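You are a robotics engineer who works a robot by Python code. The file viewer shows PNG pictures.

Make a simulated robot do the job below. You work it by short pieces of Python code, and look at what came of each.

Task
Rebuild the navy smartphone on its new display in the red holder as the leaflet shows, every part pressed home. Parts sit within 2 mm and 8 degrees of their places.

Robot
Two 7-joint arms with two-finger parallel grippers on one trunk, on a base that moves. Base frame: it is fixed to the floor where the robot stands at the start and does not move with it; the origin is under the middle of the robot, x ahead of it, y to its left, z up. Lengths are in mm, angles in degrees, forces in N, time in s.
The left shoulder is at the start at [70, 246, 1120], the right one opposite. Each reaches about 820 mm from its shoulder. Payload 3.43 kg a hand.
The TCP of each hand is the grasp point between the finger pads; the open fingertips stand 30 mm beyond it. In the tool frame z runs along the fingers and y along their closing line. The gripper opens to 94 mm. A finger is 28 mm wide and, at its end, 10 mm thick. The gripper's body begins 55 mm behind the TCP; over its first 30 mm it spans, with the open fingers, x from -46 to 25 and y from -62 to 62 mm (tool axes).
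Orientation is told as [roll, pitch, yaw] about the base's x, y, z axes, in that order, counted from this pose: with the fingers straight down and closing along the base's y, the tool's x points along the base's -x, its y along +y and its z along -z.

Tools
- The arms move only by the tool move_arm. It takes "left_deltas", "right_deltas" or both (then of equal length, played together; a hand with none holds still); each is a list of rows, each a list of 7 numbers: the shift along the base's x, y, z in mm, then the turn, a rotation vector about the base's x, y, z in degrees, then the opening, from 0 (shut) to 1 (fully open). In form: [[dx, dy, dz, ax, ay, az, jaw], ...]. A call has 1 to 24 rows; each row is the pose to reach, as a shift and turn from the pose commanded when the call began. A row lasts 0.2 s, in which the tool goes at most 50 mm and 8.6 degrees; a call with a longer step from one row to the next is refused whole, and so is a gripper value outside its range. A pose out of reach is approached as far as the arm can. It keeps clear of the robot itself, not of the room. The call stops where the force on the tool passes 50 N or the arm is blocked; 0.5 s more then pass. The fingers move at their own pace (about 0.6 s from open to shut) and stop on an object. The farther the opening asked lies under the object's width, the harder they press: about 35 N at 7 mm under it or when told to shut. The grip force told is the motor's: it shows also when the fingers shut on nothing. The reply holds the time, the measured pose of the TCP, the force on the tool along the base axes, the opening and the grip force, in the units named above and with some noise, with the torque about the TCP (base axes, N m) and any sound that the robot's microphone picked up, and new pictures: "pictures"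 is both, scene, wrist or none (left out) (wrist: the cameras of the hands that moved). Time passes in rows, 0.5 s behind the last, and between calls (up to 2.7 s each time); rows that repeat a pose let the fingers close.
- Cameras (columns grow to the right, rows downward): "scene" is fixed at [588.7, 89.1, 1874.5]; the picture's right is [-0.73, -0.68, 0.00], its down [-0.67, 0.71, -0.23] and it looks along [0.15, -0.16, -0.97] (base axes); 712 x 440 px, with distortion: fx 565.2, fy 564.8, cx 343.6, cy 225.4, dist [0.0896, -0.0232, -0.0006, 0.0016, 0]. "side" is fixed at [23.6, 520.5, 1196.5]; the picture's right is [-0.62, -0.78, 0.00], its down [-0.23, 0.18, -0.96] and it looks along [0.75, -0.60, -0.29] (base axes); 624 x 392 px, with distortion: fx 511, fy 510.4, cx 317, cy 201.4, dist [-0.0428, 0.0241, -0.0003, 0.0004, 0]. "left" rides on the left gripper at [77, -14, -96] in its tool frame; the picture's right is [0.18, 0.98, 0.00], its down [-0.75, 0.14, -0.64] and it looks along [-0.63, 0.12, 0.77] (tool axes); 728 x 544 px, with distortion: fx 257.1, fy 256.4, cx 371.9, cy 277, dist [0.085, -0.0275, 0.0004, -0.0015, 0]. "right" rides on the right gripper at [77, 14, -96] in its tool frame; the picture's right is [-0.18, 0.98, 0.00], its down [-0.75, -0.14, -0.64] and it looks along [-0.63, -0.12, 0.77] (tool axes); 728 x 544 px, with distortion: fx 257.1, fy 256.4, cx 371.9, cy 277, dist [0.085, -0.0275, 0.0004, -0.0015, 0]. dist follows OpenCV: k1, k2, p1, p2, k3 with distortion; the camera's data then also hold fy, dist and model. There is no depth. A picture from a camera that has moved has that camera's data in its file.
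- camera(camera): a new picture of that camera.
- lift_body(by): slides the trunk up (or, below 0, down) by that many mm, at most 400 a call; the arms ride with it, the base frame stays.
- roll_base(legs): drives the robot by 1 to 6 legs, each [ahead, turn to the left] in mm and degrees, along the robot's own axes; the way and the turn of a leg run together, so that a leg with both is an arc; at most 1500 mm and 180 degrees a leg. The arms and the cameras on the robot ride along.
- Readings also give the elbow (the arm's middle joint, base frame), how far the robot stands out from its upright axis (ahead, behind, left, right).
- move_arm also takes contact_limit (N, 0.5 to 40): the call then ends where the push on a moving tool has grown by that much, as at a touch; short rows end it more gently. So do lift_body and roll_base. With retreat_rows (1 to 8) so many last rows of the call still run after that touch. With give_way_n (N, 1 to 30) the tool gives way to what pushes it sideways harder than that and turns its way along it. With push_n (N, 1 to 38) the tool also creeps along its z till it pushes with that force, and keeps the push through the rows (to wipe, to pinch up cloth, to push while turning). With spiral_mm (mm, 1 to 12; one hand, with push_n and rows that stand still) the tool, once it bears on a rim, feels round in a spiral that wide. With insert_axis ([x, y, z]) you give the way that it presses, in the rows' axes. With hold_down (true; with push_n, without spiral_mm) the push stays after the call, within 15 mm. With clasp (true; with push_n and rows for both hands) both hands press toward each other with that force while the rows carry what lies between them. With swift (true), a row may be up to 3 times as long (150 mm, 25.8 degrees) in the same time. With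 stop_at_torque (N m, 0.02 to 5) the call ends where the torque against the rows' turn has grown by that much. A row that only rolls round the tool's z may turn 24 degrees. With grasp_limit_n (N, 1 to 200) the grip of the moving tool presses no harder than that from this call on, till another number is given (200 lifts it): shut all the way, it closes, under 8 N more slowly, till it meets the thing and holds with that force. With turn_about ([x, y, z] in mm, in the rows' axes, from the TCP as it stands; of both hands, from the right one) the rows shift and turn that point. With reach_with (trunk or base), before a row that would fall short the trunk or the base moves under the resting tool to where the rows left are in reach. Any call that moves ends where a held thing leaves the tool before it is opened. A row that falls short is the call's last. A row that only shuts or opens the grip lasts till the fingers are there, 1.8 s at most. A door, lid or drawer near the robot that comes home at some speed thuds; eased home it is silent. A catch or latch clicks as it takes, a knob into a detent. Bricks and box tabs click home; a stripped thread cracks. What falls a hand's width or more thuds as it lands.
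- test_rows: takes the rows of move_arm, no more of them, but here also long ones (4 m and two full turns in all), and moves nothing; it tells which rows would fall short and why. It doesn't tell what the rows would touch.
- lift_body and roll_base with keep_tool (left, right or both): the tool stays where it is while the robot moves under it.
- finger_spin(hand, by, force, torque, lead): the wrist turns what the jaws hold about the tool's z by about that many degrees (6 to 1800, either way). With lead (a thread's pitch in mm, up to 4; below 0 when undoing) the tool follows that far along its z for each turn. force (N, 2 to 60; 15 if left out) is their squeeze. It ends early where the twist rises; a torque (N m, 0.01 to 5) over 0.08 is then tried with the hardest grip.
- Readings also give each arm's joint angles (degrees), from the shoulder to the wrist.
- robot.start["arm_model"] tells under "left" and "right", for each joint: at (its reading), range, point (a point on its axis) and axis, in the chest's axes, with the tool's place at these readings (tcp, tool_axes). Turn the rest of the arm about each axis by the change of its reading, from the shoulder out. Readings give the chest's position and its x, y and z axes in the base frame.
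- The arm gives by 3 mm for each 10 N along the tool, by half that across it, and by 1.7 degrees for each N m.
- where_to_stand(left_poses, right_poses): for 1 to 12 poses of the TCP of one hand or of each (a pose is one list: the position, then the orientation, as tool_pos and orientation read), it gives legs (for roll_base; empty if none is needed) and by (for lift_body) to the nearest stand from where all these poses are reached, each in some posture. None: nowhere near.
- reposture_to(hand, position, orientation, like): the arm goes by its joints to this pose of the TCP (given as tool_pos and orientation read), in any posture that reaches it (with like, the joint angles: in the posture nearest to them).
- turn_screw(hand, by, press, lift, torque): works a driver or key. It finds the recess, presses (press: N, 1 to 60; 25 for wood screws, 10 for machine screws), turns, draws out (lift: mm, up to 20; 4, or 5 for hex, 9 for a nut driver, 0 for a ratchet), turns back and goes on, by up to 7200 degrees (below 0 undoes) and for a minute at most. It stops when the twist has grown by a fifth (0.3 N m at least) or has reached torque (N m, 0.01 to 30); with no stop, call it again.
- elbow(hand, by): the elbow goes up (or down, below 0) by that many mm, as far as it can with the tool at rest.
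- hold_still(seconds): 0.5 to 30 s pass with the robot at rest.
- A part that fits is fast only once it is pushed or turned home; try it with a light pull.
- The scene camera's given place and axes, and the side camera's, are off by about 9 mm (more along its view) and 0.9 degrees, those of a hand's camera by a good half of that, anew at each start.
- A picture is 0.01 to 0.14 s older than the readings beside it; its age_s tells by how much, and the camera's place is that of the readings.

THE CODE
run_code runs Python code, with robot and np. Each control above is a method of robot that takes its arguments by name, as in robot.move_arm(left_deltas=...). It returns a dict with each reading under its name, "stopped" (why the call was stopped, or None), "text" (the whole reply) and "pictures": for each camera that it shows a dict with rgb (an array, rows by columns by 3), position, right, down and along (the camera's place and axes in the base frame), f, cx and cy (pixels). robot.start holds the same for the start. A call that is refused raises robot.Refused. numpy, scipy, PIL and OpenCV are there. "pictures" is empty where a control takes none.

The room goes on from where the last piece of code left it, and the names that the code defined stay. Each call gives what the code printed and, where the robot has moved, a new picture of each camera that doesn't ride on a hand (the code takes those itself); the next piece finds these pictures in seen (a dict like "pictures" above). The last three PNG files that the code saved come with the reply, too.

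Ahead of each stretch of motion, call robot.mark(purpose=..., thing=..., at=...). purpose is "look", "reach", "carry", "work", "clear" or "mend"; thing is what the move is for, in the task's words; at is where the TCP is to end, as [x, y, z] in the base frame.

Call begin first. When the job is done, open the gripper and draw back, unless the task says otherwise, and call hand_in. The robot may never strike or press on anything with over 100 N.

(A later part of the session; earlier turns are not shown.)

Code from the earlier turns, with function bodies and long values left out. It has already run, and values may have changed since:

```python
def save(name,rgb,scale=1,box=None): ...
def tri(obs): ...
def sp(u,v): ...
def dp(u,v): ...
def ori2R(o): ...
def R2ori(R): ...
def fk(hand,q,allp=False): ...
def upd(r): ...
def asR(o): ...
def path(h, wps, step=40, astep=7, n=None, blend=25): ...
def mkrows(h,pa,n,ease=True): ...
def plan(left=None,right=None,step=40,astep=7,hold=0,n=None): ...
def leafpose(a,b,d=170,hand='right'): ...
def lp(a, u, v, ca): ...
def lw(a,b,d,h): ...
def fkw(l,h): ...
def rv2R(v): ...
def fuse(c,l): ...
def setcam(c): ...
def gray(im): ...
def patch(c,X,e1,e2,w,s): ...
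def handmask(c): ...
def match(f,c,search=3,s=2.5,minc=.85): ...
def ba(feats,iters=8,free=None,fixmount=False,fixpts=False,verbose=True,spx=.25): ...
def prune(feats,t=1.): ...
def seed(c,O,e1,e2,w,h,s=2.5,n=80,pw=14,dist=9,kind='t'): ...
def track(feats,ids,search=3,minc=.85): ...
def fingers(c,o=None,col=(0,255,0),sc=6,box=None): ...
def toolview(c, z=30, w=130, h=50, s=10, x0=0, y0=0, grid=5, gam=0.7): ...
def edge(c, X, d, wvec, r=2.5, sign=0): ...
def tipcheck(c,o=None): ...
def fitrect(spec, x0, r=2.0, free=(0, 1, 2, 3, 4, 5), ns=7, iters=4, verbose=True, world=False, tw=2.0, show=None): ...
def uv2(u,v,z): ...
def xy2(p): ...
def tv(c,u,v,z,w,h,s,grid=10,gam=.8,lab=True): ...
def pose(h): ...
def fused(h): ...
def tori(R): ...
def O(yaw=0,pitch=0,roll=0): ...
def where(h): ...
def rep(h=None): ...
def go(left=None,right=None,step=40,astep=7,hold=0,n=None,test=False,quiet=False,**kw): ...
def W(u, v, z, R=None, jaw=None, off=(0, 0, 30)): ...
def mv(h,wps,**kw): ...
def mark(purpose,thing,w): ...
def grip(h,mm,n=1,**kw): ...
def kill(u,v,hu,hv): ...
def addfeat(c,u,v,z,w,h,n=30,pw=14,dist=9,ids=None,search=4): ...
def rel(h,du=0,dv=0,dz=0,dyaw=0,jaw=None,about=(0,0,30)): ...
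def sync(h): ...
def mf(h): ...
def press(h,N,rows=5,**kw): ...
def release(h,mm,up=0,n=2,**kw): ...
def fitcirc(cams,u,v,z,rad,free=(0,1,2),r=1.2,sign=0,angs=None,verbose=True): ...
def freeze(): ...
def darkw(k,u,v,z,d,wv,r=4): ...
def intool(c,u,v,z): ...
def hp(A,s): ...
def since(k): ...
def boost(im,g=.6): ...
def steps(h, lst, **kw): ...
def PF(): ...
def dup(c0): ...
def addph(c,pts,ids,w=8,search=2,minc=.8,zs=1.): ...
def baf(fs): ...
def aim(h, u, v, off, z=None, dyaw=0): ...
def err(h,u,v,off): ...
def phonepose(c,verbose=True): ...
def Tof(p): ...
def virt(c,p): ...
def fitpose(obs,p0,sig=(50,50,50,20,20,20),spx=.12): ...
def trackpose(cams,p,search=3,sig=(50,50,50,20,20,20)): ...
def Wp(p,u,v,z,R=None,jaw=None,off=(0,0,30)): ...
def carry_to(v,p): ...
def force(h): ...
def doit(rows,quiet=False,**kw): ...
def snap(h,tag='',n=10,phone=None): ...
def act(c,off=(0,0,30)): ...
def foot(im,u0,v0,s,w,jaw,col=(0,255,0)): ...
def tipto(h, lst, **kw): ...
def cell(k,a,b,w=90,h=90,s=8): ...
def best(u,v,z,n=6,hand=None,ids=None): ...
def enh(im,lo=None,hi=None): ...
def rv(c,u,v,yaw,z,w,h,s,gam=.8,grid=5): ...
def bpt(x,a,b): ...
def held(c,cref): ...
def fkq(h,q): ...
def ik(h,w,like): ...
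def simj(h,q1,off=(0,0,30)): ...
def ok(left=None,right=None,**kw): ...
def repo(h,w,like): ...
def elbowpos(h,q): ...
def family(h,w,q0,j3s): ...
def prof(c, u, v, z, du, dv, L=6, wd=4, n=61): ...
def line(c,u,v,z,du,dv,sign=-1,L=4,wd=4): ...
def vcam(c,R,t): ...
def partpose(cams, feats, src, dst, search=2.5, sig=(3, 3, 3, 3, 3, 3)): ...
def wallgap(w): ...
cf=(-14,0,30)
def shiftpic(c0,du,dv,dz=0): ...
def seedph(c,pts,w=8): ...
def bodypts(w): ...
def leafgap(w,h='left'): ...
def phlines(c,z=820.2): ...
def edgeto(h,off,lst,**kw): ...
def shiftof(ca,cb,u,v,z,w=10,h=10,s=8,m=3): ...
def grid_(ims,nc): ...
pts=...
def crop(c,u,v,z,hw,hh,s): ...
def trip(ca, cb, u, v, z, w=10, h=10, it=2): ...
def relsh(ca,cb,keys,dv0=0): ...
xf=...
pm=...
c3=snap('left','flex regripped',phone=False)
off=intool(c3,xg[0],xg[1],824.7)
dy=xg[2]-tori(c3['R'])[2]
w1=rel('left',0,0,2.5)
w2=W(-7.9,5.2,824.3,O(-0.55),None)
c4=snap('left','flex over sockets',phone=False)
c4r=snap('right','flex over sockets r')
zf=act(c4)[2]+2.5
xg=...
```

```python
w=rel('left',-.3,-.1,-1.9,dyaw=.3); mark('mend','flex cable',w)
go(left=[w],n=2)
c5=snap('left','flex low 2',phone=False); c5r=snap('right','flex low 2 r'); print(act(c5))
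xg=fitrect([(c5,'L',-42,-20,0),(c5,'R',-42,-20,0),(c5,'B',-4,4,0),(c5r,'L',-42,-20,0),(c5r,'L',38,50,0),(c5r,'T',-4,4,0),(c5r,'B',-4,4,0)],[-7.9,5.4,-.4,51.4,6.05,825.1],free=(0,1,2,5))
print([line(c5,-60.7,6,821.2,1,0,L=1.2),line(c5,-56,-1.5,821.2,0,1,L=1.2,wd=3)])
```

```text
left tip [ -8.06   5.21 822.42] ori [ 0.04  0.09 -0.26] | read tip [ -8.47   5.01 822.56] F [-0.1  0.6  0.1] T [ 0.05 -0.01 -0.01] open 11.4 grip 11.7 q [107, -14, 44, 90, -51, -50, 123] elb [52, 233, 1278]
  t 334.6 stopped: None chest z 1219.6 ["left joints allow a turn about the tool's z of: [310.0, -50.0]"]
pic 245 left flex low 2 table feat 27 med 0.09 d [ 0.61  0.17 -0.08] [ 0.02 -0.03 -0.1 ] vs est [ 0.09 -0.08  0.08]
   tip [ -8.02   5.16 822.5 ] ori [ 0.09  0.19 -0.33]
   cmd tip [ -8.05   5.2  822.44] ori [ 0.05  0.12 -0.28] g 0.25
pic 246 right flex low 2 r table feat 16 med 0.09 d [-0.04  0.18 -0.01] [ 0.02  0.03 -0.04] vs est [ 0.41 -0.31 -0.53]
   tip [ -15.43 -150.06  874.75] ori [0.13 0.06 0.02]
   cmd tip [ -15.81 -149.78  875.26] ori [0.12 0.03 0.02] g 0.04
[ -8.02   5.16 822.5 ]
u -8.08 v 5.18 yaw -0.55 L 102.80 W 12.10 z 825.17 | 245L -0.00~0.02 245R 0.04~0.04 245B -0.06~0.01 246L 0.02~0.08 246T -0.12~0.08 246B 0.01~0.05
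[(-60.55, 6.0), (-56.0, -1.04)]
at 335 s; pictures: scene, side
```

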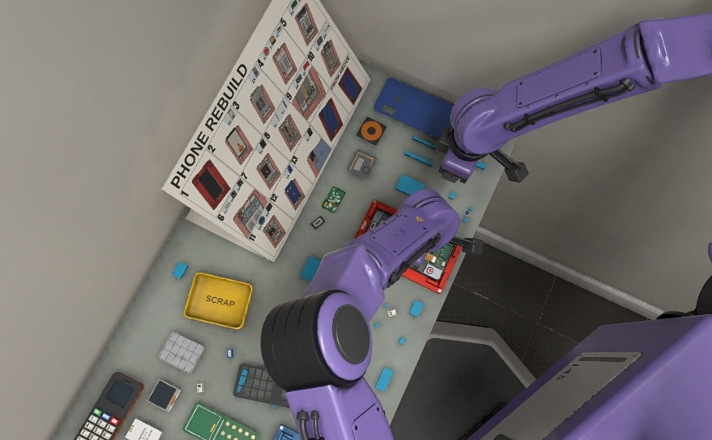

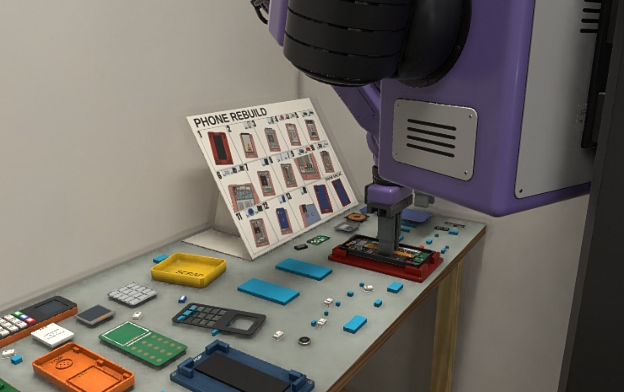

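```python
w=W(-8,5.3,825.0,O(-.3)); mark('mend','flex cable',w)
r=tipto('left',[(-8.05,5.2,822.6,16),(-8.05,5.2,822.6,16),(-8.05,5.2,827,16),(-8.05,5.2,827,16),(-8,5.3,827,0),(-8,5.3,825.6,0)])
c6=snap('left','flex proud 2',phone=False); c6r=snap('right','flex proud 2 r'); print(act(c6))
def flexfit(a,b,z0): return fitrect([(a,'L',-42,-20,0),(a,'R',-42,-20,0),(a,'B',-4,4,0),(b,'L',-42,-20,0),(b,'L',38,50,0),(b,'T',-4,4,0),(b,'B',-4,4,0)],[-7.9,5.4,-.4,51.4,6.05,z0],free=(0,1,2,5))
xg=flexfit(c6,c6r,825)
```

```text
left tip [ -8.01   5.26 825.62] ori [ 0.01  0.11 -0.27] | read tip [ -8.59   4.52 826.15] F [ 0.3  0.3 -0.6] T [-0.03 -0.02  0.01] open 0.0 grip 15.9 q [107, -13, 44, 90, -52, -50, 124] elb [51, 239, 1283]
  t 337.3 stopped: None chest z 1219.2 ["left joints allow a turn about the tool's z of: [310.0, -50.0]"]
pic 247 left flex proud 2 table feat 27 med 0.09 d [ 0.59  0.8  -0.05] [ 0.03  0.01 -0.04] vs est [-0.12  0.2   0.43]
   tip [ -8.08   5.3  826.05] ori [-0.3   0.01 -0.21]
   cmd tip [ -8.02   5.25 825.71] ori [-0.08  0.08 -0.25] g 0.21
pic 248 right flex proud 2 r table feat 16 med 0.09 d [ 0.02  0.02 -0.09] [ 0.02  0.04 -0.06] vs est [ 0.35 -0.38 -0.58]
   tip [ -15.46 -150.15  874.68] ori [0.14 0.05 0.02]
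   cmd tip [ -15.79 -149.79  875.24] ori [0.13 0.04 0.02] g 0.04
[ -8.08   5.3  826.05]
u -7.59 v 6.47 yaw -0.40 L 102.80 W 12.10 z 824.76 | 247L -0.01~0.02 247R 0.04~0.02 247B -0.09~0.02 248L 0.05~0.10 248T -0.10~0.06 248B -0.03~0.07
at 337 s; pictures: scene, side
```

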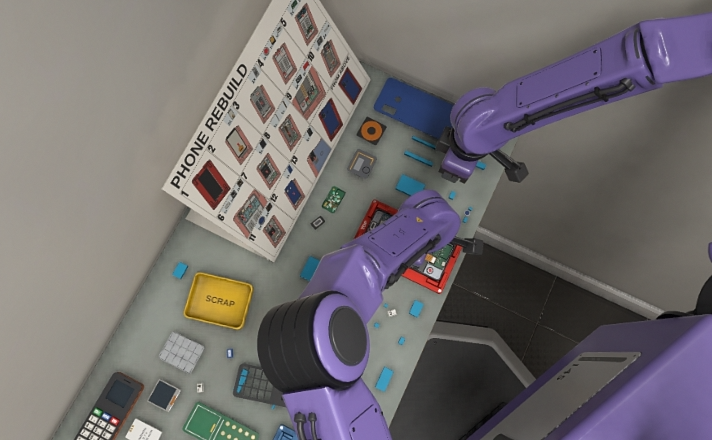

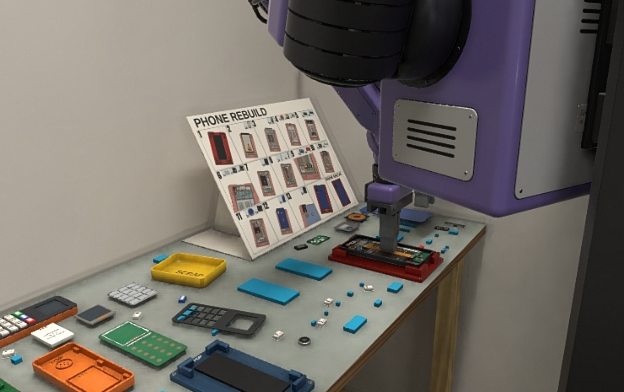

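```python
print([line(c6,-60.7,6,821.2,1,0,L=1.2),line(c6,-56,-1.5,821.2,0,1,L=1.2,wd=3)])
for nm in ('batbot','motor','subdots','usb'): print(nm,shiftof(c5,c6,*pts[nm]),shiftof(c5r,c6r,*pts[nm]))
for nm in ('can','gold','tab','fcam','ear'): print(nm,shiftof(c5r,c6r,*pts[nm]))
save('a.png',grid_([tv(c6,-52,5,823,40,30,14,grid=5),tv(c6r,40,5,823,40,30,14,grid=5),tv(211,-52,5,823,40,30,14,grid=5),tv(210,40,5,823,40,30,14,grid=5),tv(205,-52,5,823,40,30,14,grid=5),tv(206,40,5,823,40,30,14,grid=5)],2))
```

```text
[(-60.54, 6.0), (-56.0, -1.14)]
batbot [0.04, -0.0, 0.99] [0.02, -0.0, 0.99]
motor [-0.01, -0.01, 0.99] [0.03, -0.02, 0.99]
subdots [-0.01, -0.03, 0.99] [0.02, -0.01, 0.97]
usb [-0.01, -0.01, 1.0] [0.04, -0.04, 0.99]
can [0.04, -0.0, 0.98]
gold [-0.01, -0.06, 0.99]
tab [-0.03, 0.05, 0.99]
fcam [0.0, -0.02, 0.99]
ear [-0.0, 0.01, 0.99]
at 337 s; pictures: a.png
```

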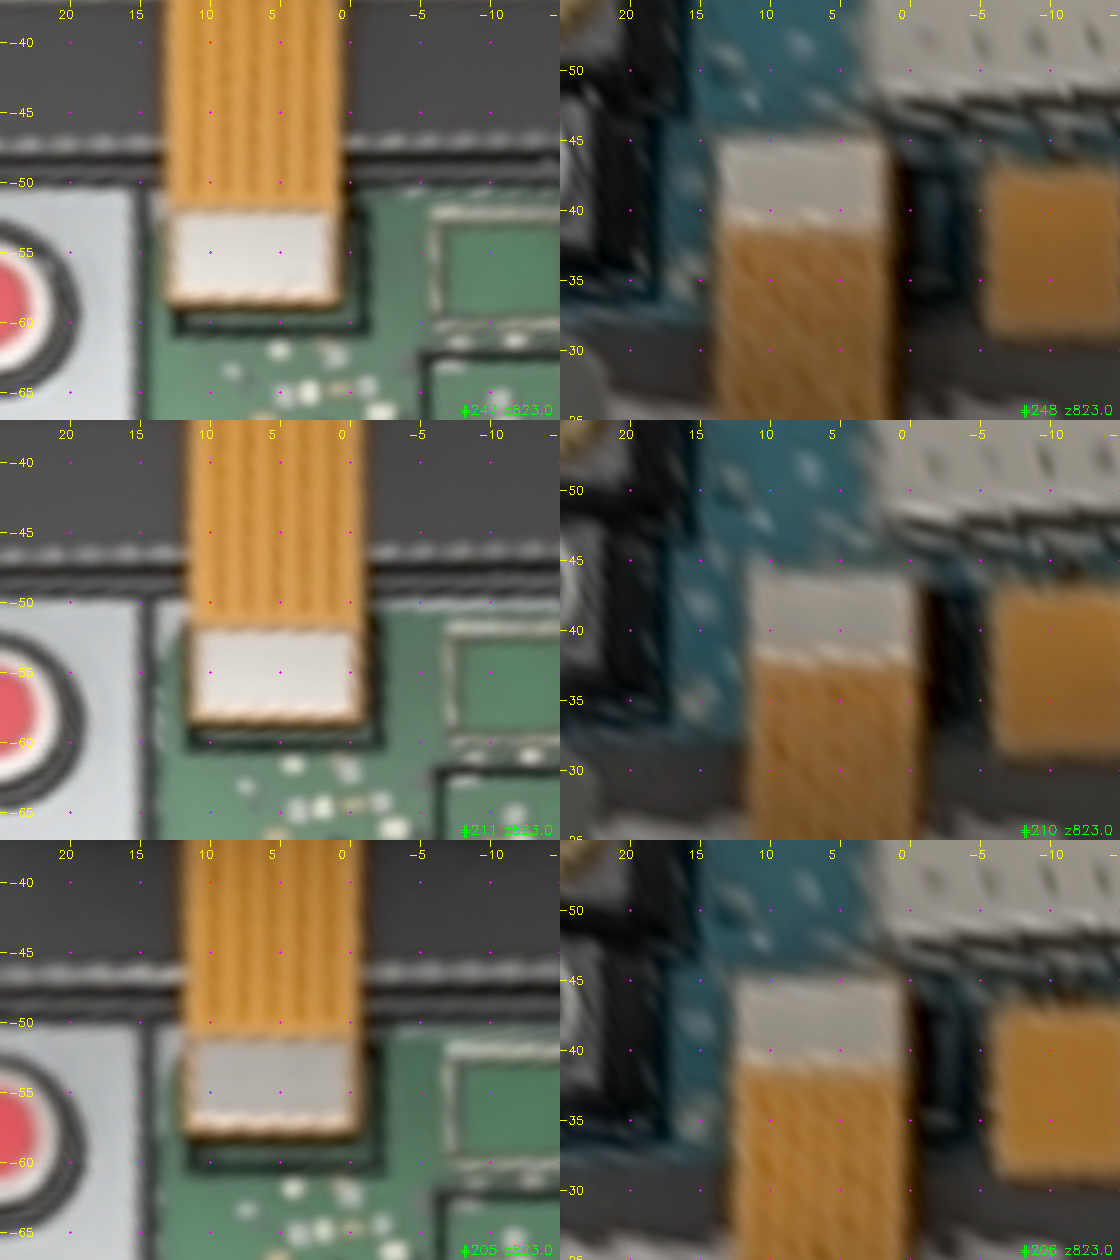

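```python
w=W(-8.1,4.4,822.8,O(-.3)); mark('mend','flex cable',w)
r=tipto('left',[(-7.8,5.6,824.4,0),(-7.8,5.6,823.6,0),(-8.0,4.9,823.5,0),(-8.1,4.4,823.4,0),(-8.1,4.4,823.0,0),(-8.1,4.4,823.0,0),(-8.1,4.4,823.0,0)]); print(mf('left'))
c7=snap('left','flex touch',phone=False); c7r=snap('right','flex touch r'); print(act(c7))
xg=flexfit(c7,c7r,824.4)
```

```text
left tip [ -8.1    4.39 823.  ] ori [-0.1   0.07 -0.25] | read tip [ -8.08   4.03 823.03] F [ 0.2 -0.4 -0.6] T [-0.03 -0.01 -0.04] open 0.0 grip 16.4 q [107, -13, 44, 90, -52, -50, 124] elb [52, 237, 1280]
  t 338.8 stopped: None chest z 1219.2 ["left joints allow a turn about the tool's z of: [310.0, -50.0]", 'heard: snap']
[-0.73  0.76  1.04]
pic 249 left flex touch table feat 27 med 0.09 d [ 0.51 -0.12  0.05] [-0.07  0.02  0.01] vs est [0.33 0.   0.21]
   tip [ -7.74   4.3  823.21] ori [-0.26  0.01 -0.23]
   cmd tip [ -8.02   4.36 823.04] ori [-0.15  0.05 -0.25] g 0.19
pic 250 right flex touch r table feat 16 med 0.10 d [-0.05 -0.02 -0.08] [ 0.02  0.04 -0.07] vs est [ 0.31 -0.31 -0.55]
   tip [ -15.49 -150.1   874.69] ori [0.13 0.05 0.02]
   cmd tip [ -15.78 -149.8   875.21] ori [0.13 0.04 0.02] g 0.04
[ -7.74   4.3  823.21]
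u -7.67 v 6.05 yaw -0.43 L 102.80 W 12.10 z 823.52 | 249L -0.03~0.02 249R 0.03~0.04 249B -0.09~0.01 250L 0.06~0.10 250T -0.11~0.13 250B -0.02~0.04
at 339 s; pictures: scene, side
```

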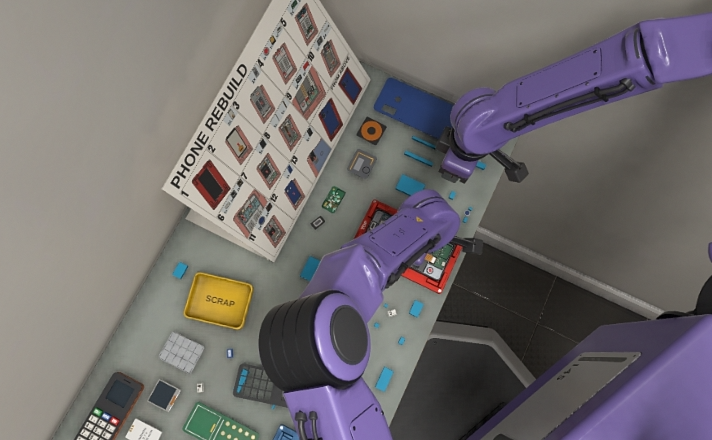

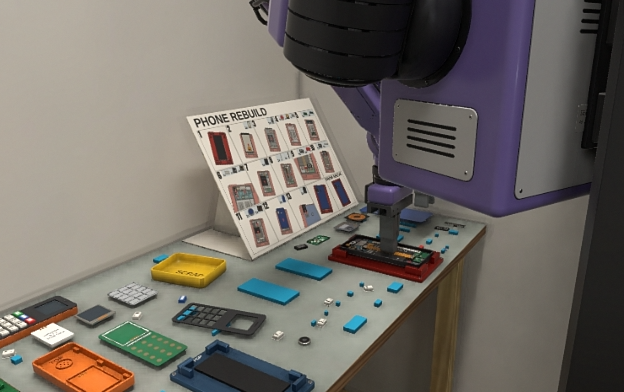

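```python
Rq=O(0,15)
w0=rel('left',0,0,7); w1=W(45,10,838,O(0,9),14,cf); w2=W(77,13,833,Rq,24,cf)
mark('mend','front camera',w2)
print(leafgap(w2))
if ok(left=[w0,w1,w2],step=25):
    go(left=[w0,w1,w2],step=25)
    c8=snap('left','over front camera',phone=False); c8r=snap('right','over front camera r'); print(act(c8,cf))
    save('a.png',grid_([tv(c8,70,8,823,50,30,16,grid=5),tv(c8r,70,8,823,50,30,16,grid=5),tv(250,70,8,823,50,30,16,grid=5),tv(213,70,8,823,50,30,16,grid=5)],2))
    save('b.png',c8['rgb'],2)
```

```text
(118.7, 906.8)
left tip [ 63.46  12.92 836.52] ori [ 0.   14.97  0.  ] | read tip [ 63.25  12.24 835.61] F [ 0.4  0.3 -0.7] T [-0.01  0.01  0.05] open 24.2 grip 0.0 q [96, 2, 52, 75, -36, -66, 100] elb [101, 293, 1233]
  t 340.9 stopped: None chest z 1222.0 ["left joints allow a turn about the tool's z of: [290.0, -100.0]"]
pic 251 left over front camera table feat 6 med 0.13 d [-0.11  0.31  0.17] [-0.03  0.03  0.03] vs est [-0.58 -0.54 -0.77]
   tip [ 62.95  12.38 835.73] ori [ 0.01 14.81  0.09]
   cmd tip [ 63.18  12.65 836.12] ori [ 0.   14.93  0.03] g 0.51
pic 252 right over front camera r table feat 6 med 0.06 d [-0.19 -0.03 -0.  ] [-0.    0.   -0.01] vs est [ 0.26 -0.05 -0.13]
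   tip [ -15.52 -149.85  875.09] ori [0.14 0.03 0.02]
   cmd tip [ -15.77 -149.8   875.21] ori [0.13 0.04 0.02] g 0.04
[ 76.49  12.4  832.15]
at 341 s; pictures: scene, side, a.png, b.png
```

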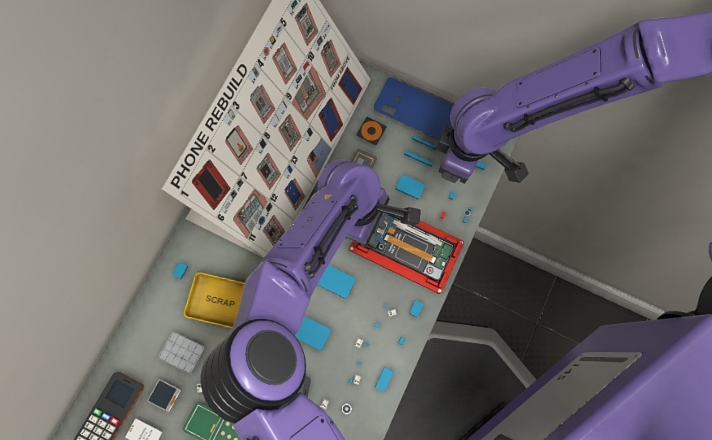

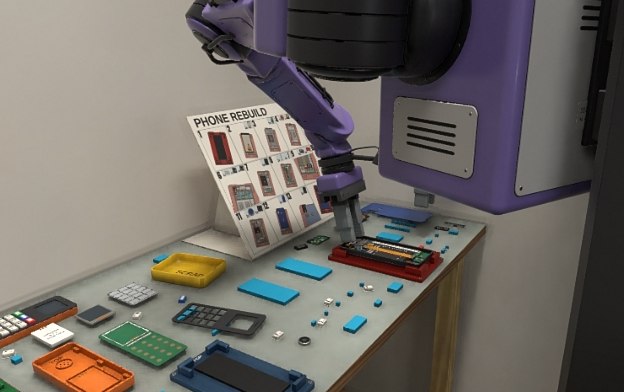

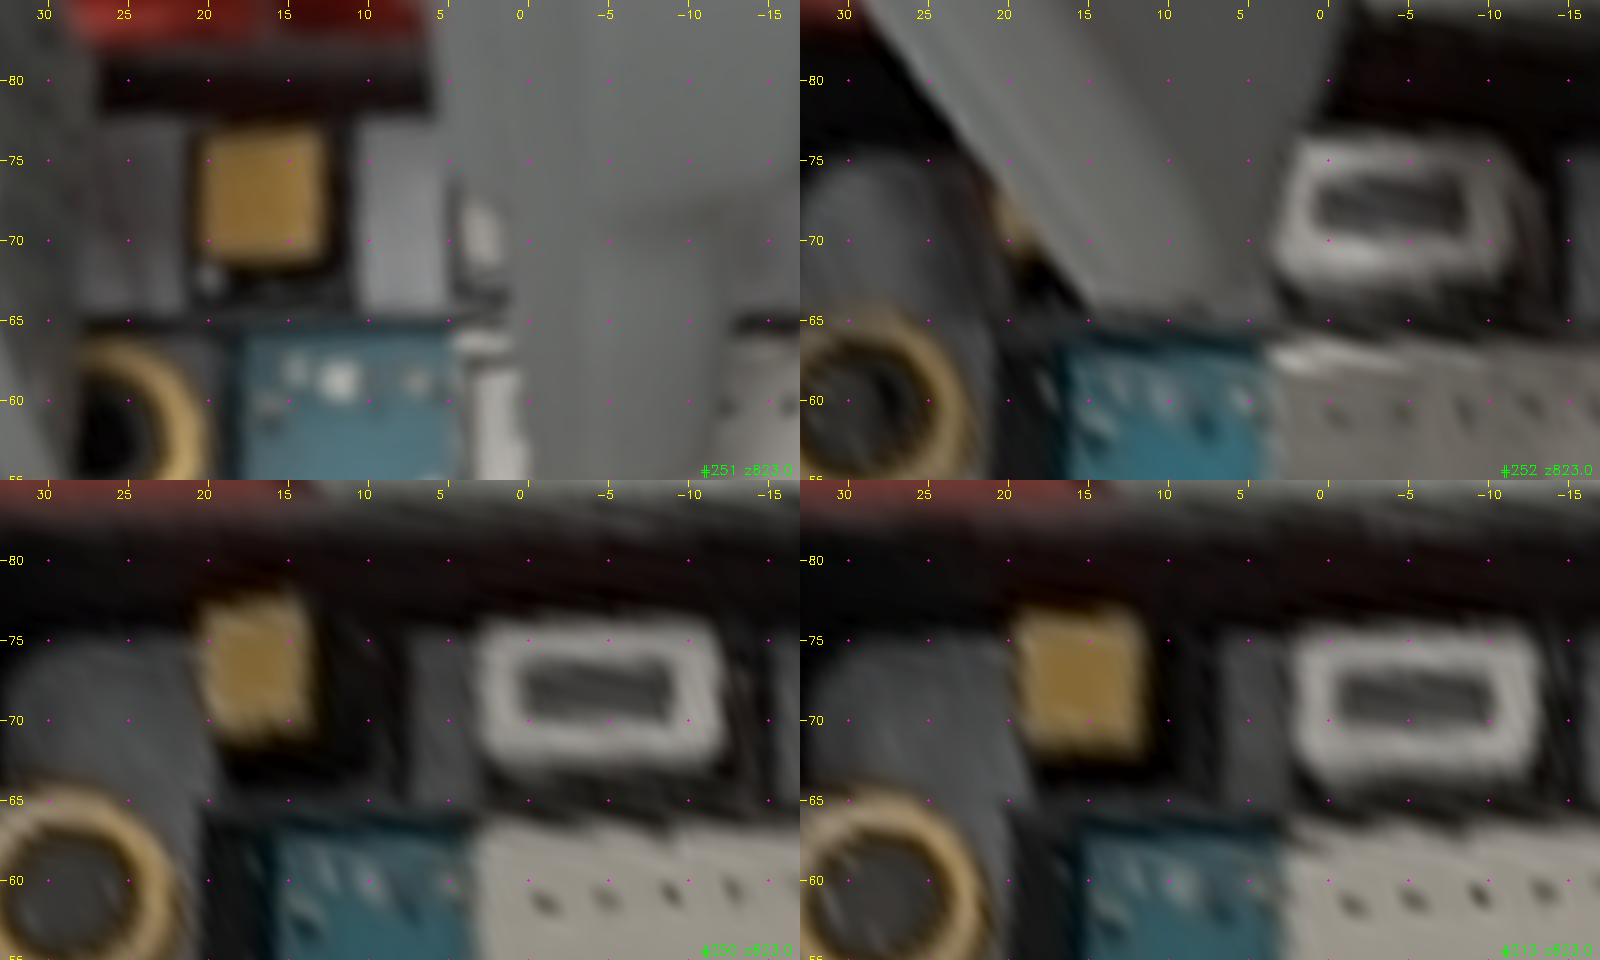

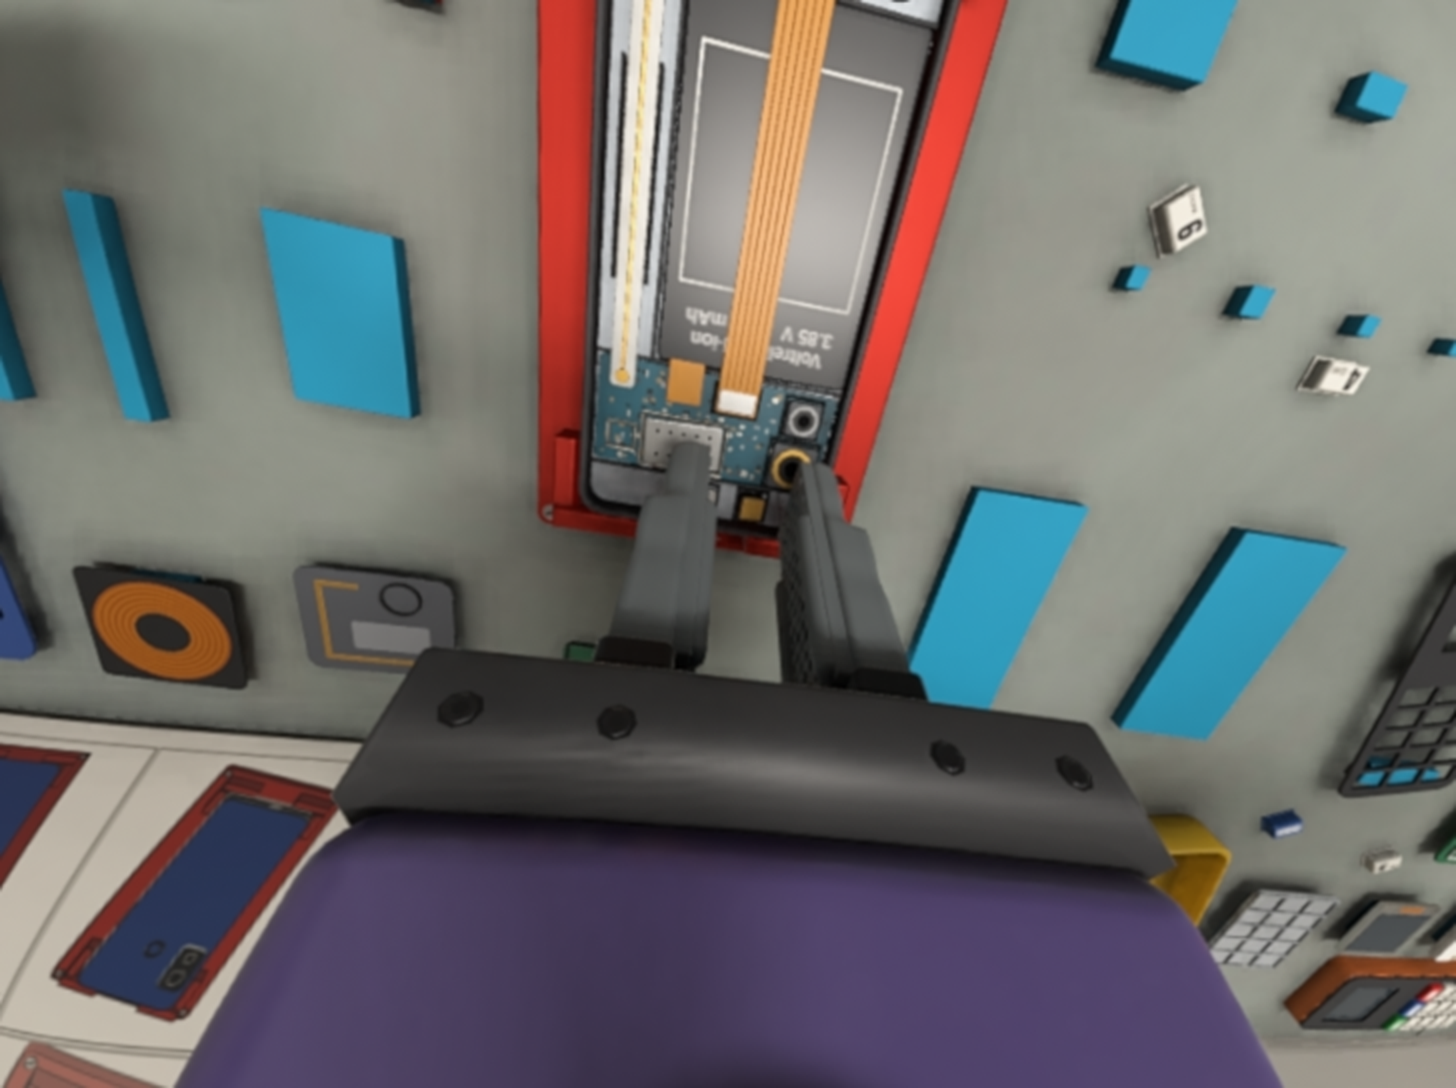

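```python
w1=W(76.5,8,828,Rq,0,cf); w2=W(76.5,8,823.2,Rq,0,cf)
mark('mend','front camera',W(76.5,8,820.2,Rq,0,cf))
go(left=[w1,w1,w2],n=4)
r=edgeto('left',cf,[(76.5,8,822.2,0),(76.5,7.8,821.4,0),(76.5,7.5,820.6,0),(76.5,7.3,820.1,0),(76.5,7.3,820.1,0),(76.5,7.3,820.1,0)]); print(mf('left'))
c9=snap('left','front camera pressed 4',phone=False); print(act(c9,cf))
```

```text
left tip [ 62.99   8.01 826.89] ori [ 0.02 14.98  0.  ] | read tip [ 63.04   8.03 827.99] F [-0.2  0.1  0.1] T [ 0.02  0.02 -0.01] open 0.4 grip 0.1 q [94, 0, 51, 73, -36, -66, 99] elb [98, 285, 1223]
  t 342.2 stopped: None chest z 1222.1 ["left joints allow a turn about the tool's z of: [290.0, -100.0]"]
left tip [ 62.96   7.32 823.77] ori [ 0.02 14.98  0.  ] | read tip [ 63.4    7.85 827.33] F [1.3 1.  7.2] T [ 0.05 -0.08  0.05] open 0.4 grip 0.6 q [94, 0, 51, 73, -36, -66, 99] elb [97, 286, 1223]
  t 343.5 stopped: None chest z 1221.8 ["left joints allow a turn about the tool's z of: [290.0, -100.0]"]
[0.72 1.46 7.58]
pic 253 left front camera pressed 4 table feat 4 med 0.28 d [-0.04 -0.1  -0.05] [0.01 0.01 0.  ] vs est [0.28 0.3  3.54]
   tip [ 63.37   7.69 827.27] ori [ 0.18 14.71  0.09]
   cmd tip [ 62.93   7.33 823.84] ori [ 0.02 14.98  0.  ] g 0.09
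[ 76.91   7.71 823.72]
at 344 s; pictures: scene, side
```

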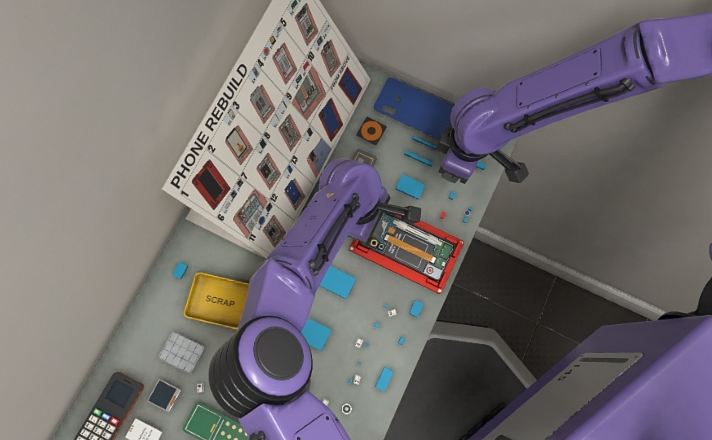

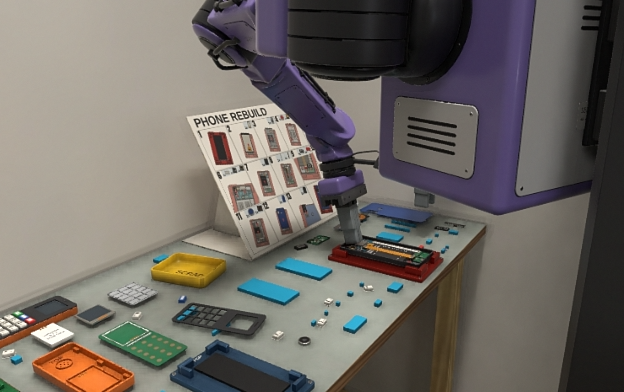

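```python
c9r=snap('right','front camera pressed 4 r')
save('a.png',grid_([tv(k,73,14,820.5,28,24,14,grid=5) for k in (30,31,66,72,73,92,99,106)],4))
save('b.png',grid_([crop(c9r,73,14,824,40,34,10),crop(c9,73,14,824,40,34,10)],2))
save('c.png',grid_([cell(7,85,-68,84,84,9),cell(6,85,-68,84,84,9)],2))
```

```text
pic 254 right front camera pressed 4 r table feat 6 med 0.11 d [-0.1   0.08  0.04] [ 0.   -0.   -0.01] vs est [-0.15  0.24 -0.16]
   tip [ -15.91 -149.59  875.04] ori [0.08 0.02 0.03]
   cmd tip [ -15.77 -149.8   875.2 ] ori [0.12 0.03 0.02] g 0.04
at 344 s; pictures: a.png, b.png, c.png
```

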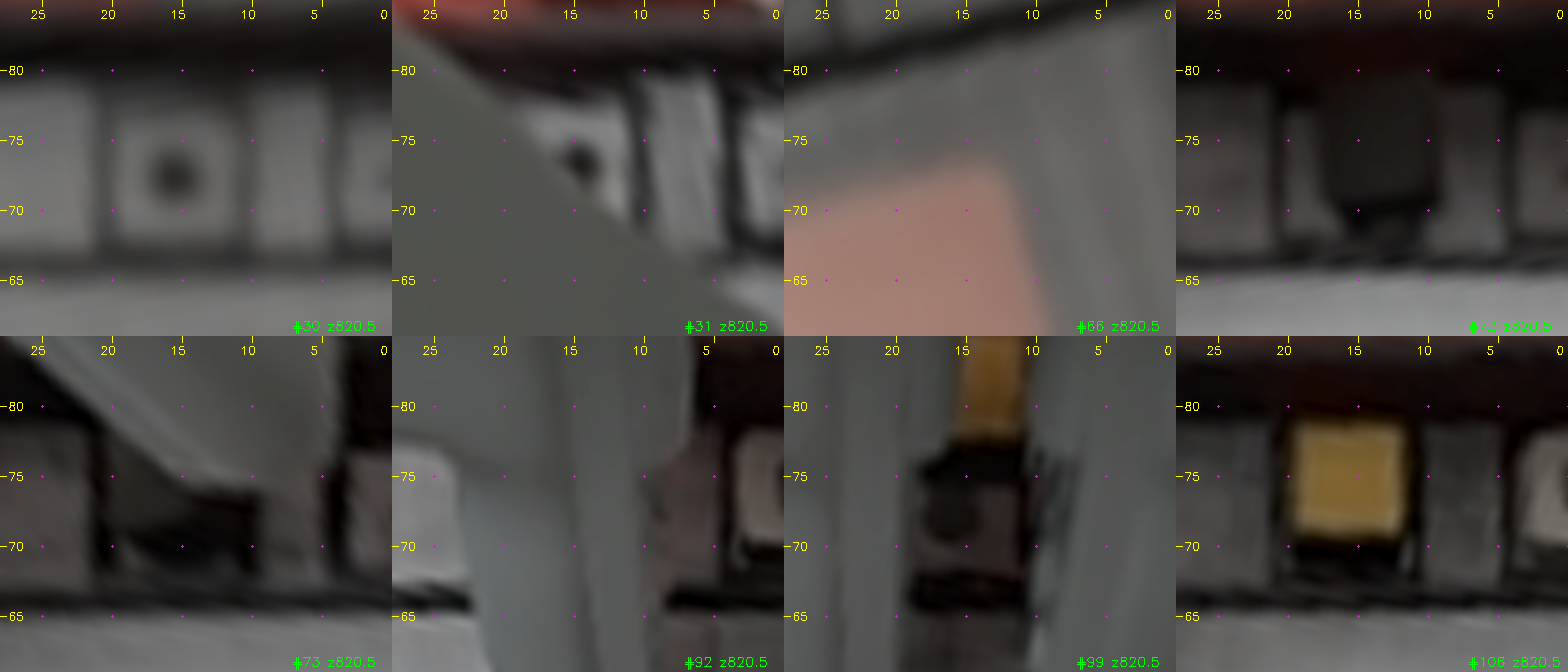

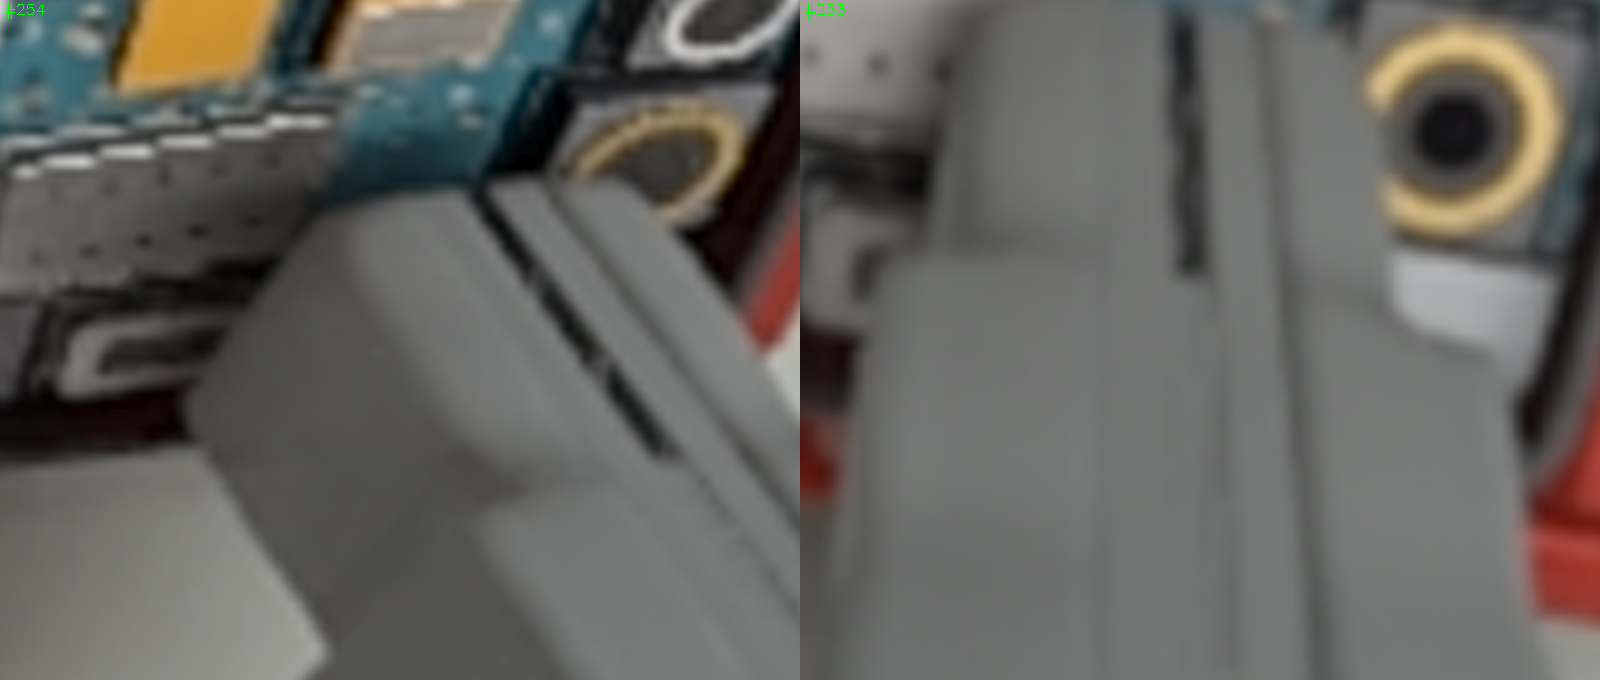

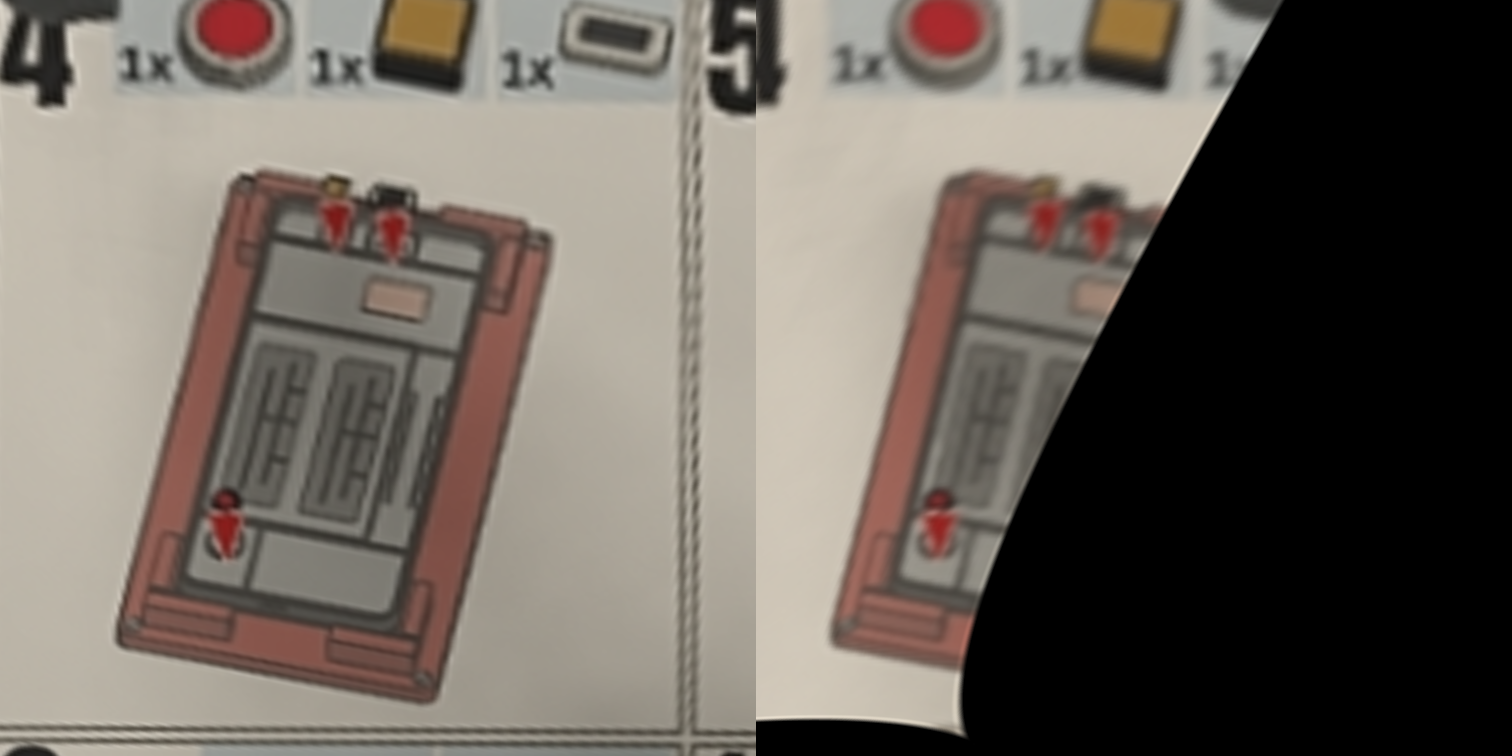

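```python
mark('mend','front camera',W(76.3,9.6,821.0,Rq,0,cf))
r=edgeto('left',cf,[(76.5,7.8,822.4,0),(76.3,8.6,822.5,0),(76.1,9.4,822.5,0),(76.0,10.2,822.5,0),(76.0,10.4,822.4,0),(76.2,9.8,821.6,0),(76.2,9.6,821.0,0),(76.2,9.6,821.0,0),(76.2,9.6,821.0,0)]); print(mf('left'))
c9=snap('left','front camera pressed 5',phone=False); print(act(c9,cf))
```

```text
left tip [ 62.66   9.62 824.63] ori [ 0.02 14.98  0.  ] | read tip [ 62.74  10.23 826.98] F [-0.   1.3  5.9] T [ 0.   -0.02 -0.01] open 0.3 grip 0.1 q [94, 1, 51, 74, -36, -65, 99] elb [94, 288, 1224]
  t 345.4 stopped: None chest z 1221.8 ["left joints allow a turn about the tool's z of: [290.0, -100.0]"]
[ 0.16 -1.07  4.74]
pic 255 left front camera pressed 5 table feat 4 med 0.12 d [-0.45 -0.51  0.08] [-0.03 -0.   -0.04] vs est [-0.55 -0.14  2.68]
   tip [ 62.21   9.51 827.28] ori [ 0.07 14.78 -0.01]
   cmd tip [ 62.58   9.59 824.67] ori [ 0.02 14.98  0.  ] g 0.09
[ 75.75   9.51 823.71]
at 346 s; pictures: scene, side
```

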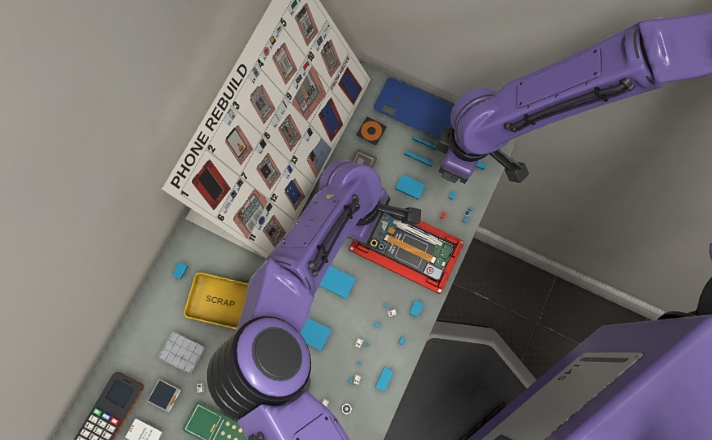

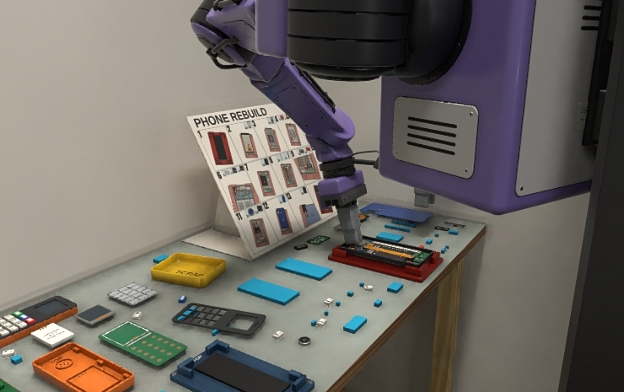

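```python
mark('mend','front camera',W(76,16.3,824.6,Rq,11,cf))
r=edgeto('left',cf,[(76.2,9.4,824.5,0),(76.2,9.4,827,0),(76.2,10,827.5,0),(76.2,13,827.5,11),(76.2,16.3,827,11),(76.2,16.3,825.2,11)])
c10=snap('left','beside front camera',phone=False); print(act(c10,cf))
save('a.png',grid_([tv(c10,71,16,823,30,24,22,grid=5),tv(251,71,16,823,30,24,22,grid=5)],2))
```

```text
left tip [ 62.69  16.35 828.84] ori [ 0.04 14.96  0.01] | read tip [ 62.77  17.12 829.25] F [-0.3  0.2  0.1] T [ 0.02 -0.01  0.01] open 11.1 grip 0.1 q [96, 2, 51, 76, -36, -65, 99] elb [103, 293, 1230]
  t 347.1 stopped: None chest z 1221.3 ["left joints allow a turn about the tool's z of: [290.0, -100.0]"]
pic 256 left beside front camera table feat 6 med 0.15 d [-0.14 -0.29  0.07] [-0.03  0.02 -0.08] vs est [-0.07  0.29  0.46]
   tip [ 62.66  16.7  829.28] ori [ 0.16 14.86 -0.  ]
   cmd tip [ 62.68  16.46 828.99] ori [ 0.07 14.93  0.01] g 0.33
[ 76.19  16.7  825.69]
at 347 s; pictures: scene, side, a.png
```

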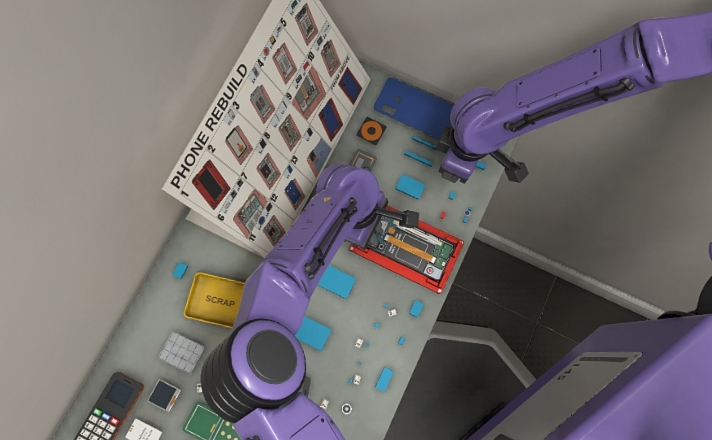

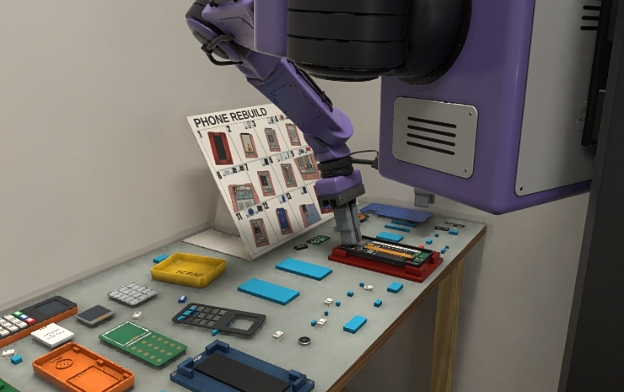

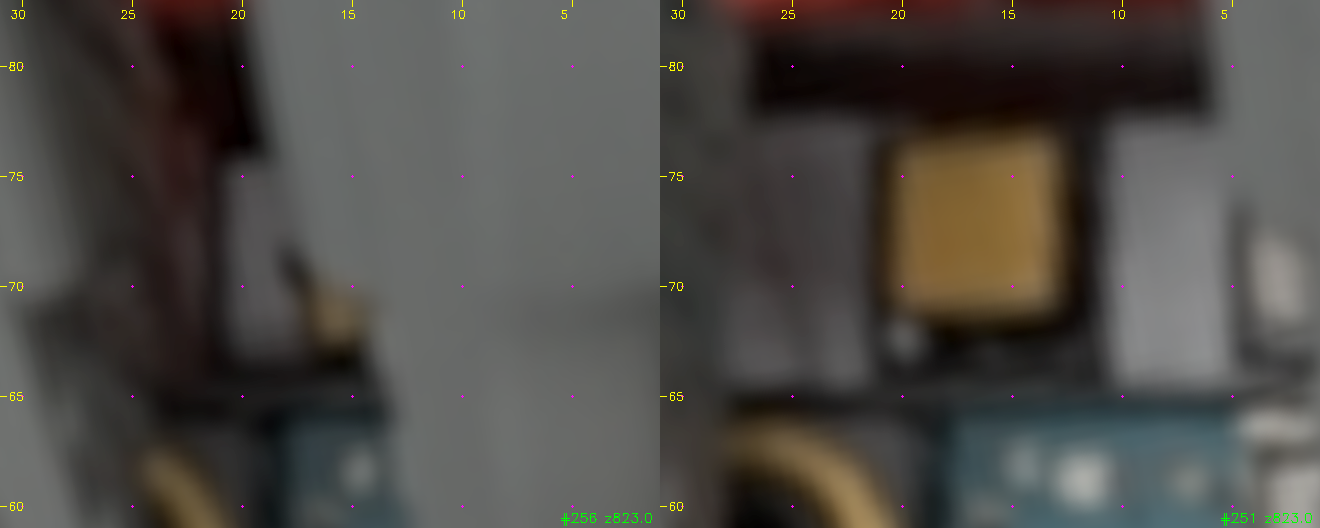

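```python
c10r=snap('right','beside front camera r')
mark('mend','front camera',W(76.2,12,832,Rq,26,cf))
r=edgeto('left',cf,[(76.2,16.4,830,11),(76.2,15,832,11),(76.2,12,832,26),(76.2,12,832,26)])
c11=snap('left','over front camera 2',phone=False); print(act(c11,cf)); c11r=snap('right','over front camera 2 r')
save('a.png',grid_([tv(c11,71,12,823,30,24,22,grid=5),tv(251,71,12,823,30,24,22,grid=5),tv(c10r,71,12,823,30,24,22,grid=5),tv(c11r,71,12,823,30,24,22,grid=5)],2))
```

```text
pic 257 right beside front camera r table feat 6 med 0.07 d [ 0.03 -0.85  0.4 ] [-0.02 -0.01 -0.  ] vs est [ 0.16 -0.16 -0.19]
   tip [ -15.61 -149.96  875.02] ori [0.12 0.02 0.02]
   cmd tip [ -15.77 -149.81  875.2 ] ori [0.12 0.03 0.02] g 0.04
left tip [ 62.69  12.05 835.66] ori [ 0.09 14.92  0.01] | read tip [ 63.11  13.24 836.89] F [ 0.2 -0.5 -0.5] T [ 0.01 -0.01 -0.01] open 26.1 grip 0.1 q [96, 2, 52, 76, -36, -66, 100] elb [100, 293, 1232]
  t 348.2 stopped: None chest z 1217.5 ["left joints allow a turn about the tool's z of: [290.0, -100.0]"]
pic 258 left over front camera 2 table feat 8 med 0.11 d [-0.46 -0.96 -0.53] [-0.02  0.05 -0.01] vs est [-0.25 -0.02  0.73]
   tip [ 62.48  12.09 836.38] ori [ 0.19 14.86 -0.02]
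   cmd tip [ 62.64  12.06 835.84] ori [ 0.12 14.9  -0.  ] g 0.26
[ 76.01  12.09 832.79]
pic 259 right over front camera 2 r table feat 6 med 0.07 d [-0.3  -0.65  0.17] [-0.02 -0.   -0.01] vs est [ 0.19 -0.06  0.14]
   tip [ -15.59 -149.88  875.33] ori [0.08 0.05 0.05]
   cmd tip [ -15.76 -149.81  875.2 ] ori [0.11 0.04 0.03] g 0.04
at 348 s; pictures: scene, side, a.png
```

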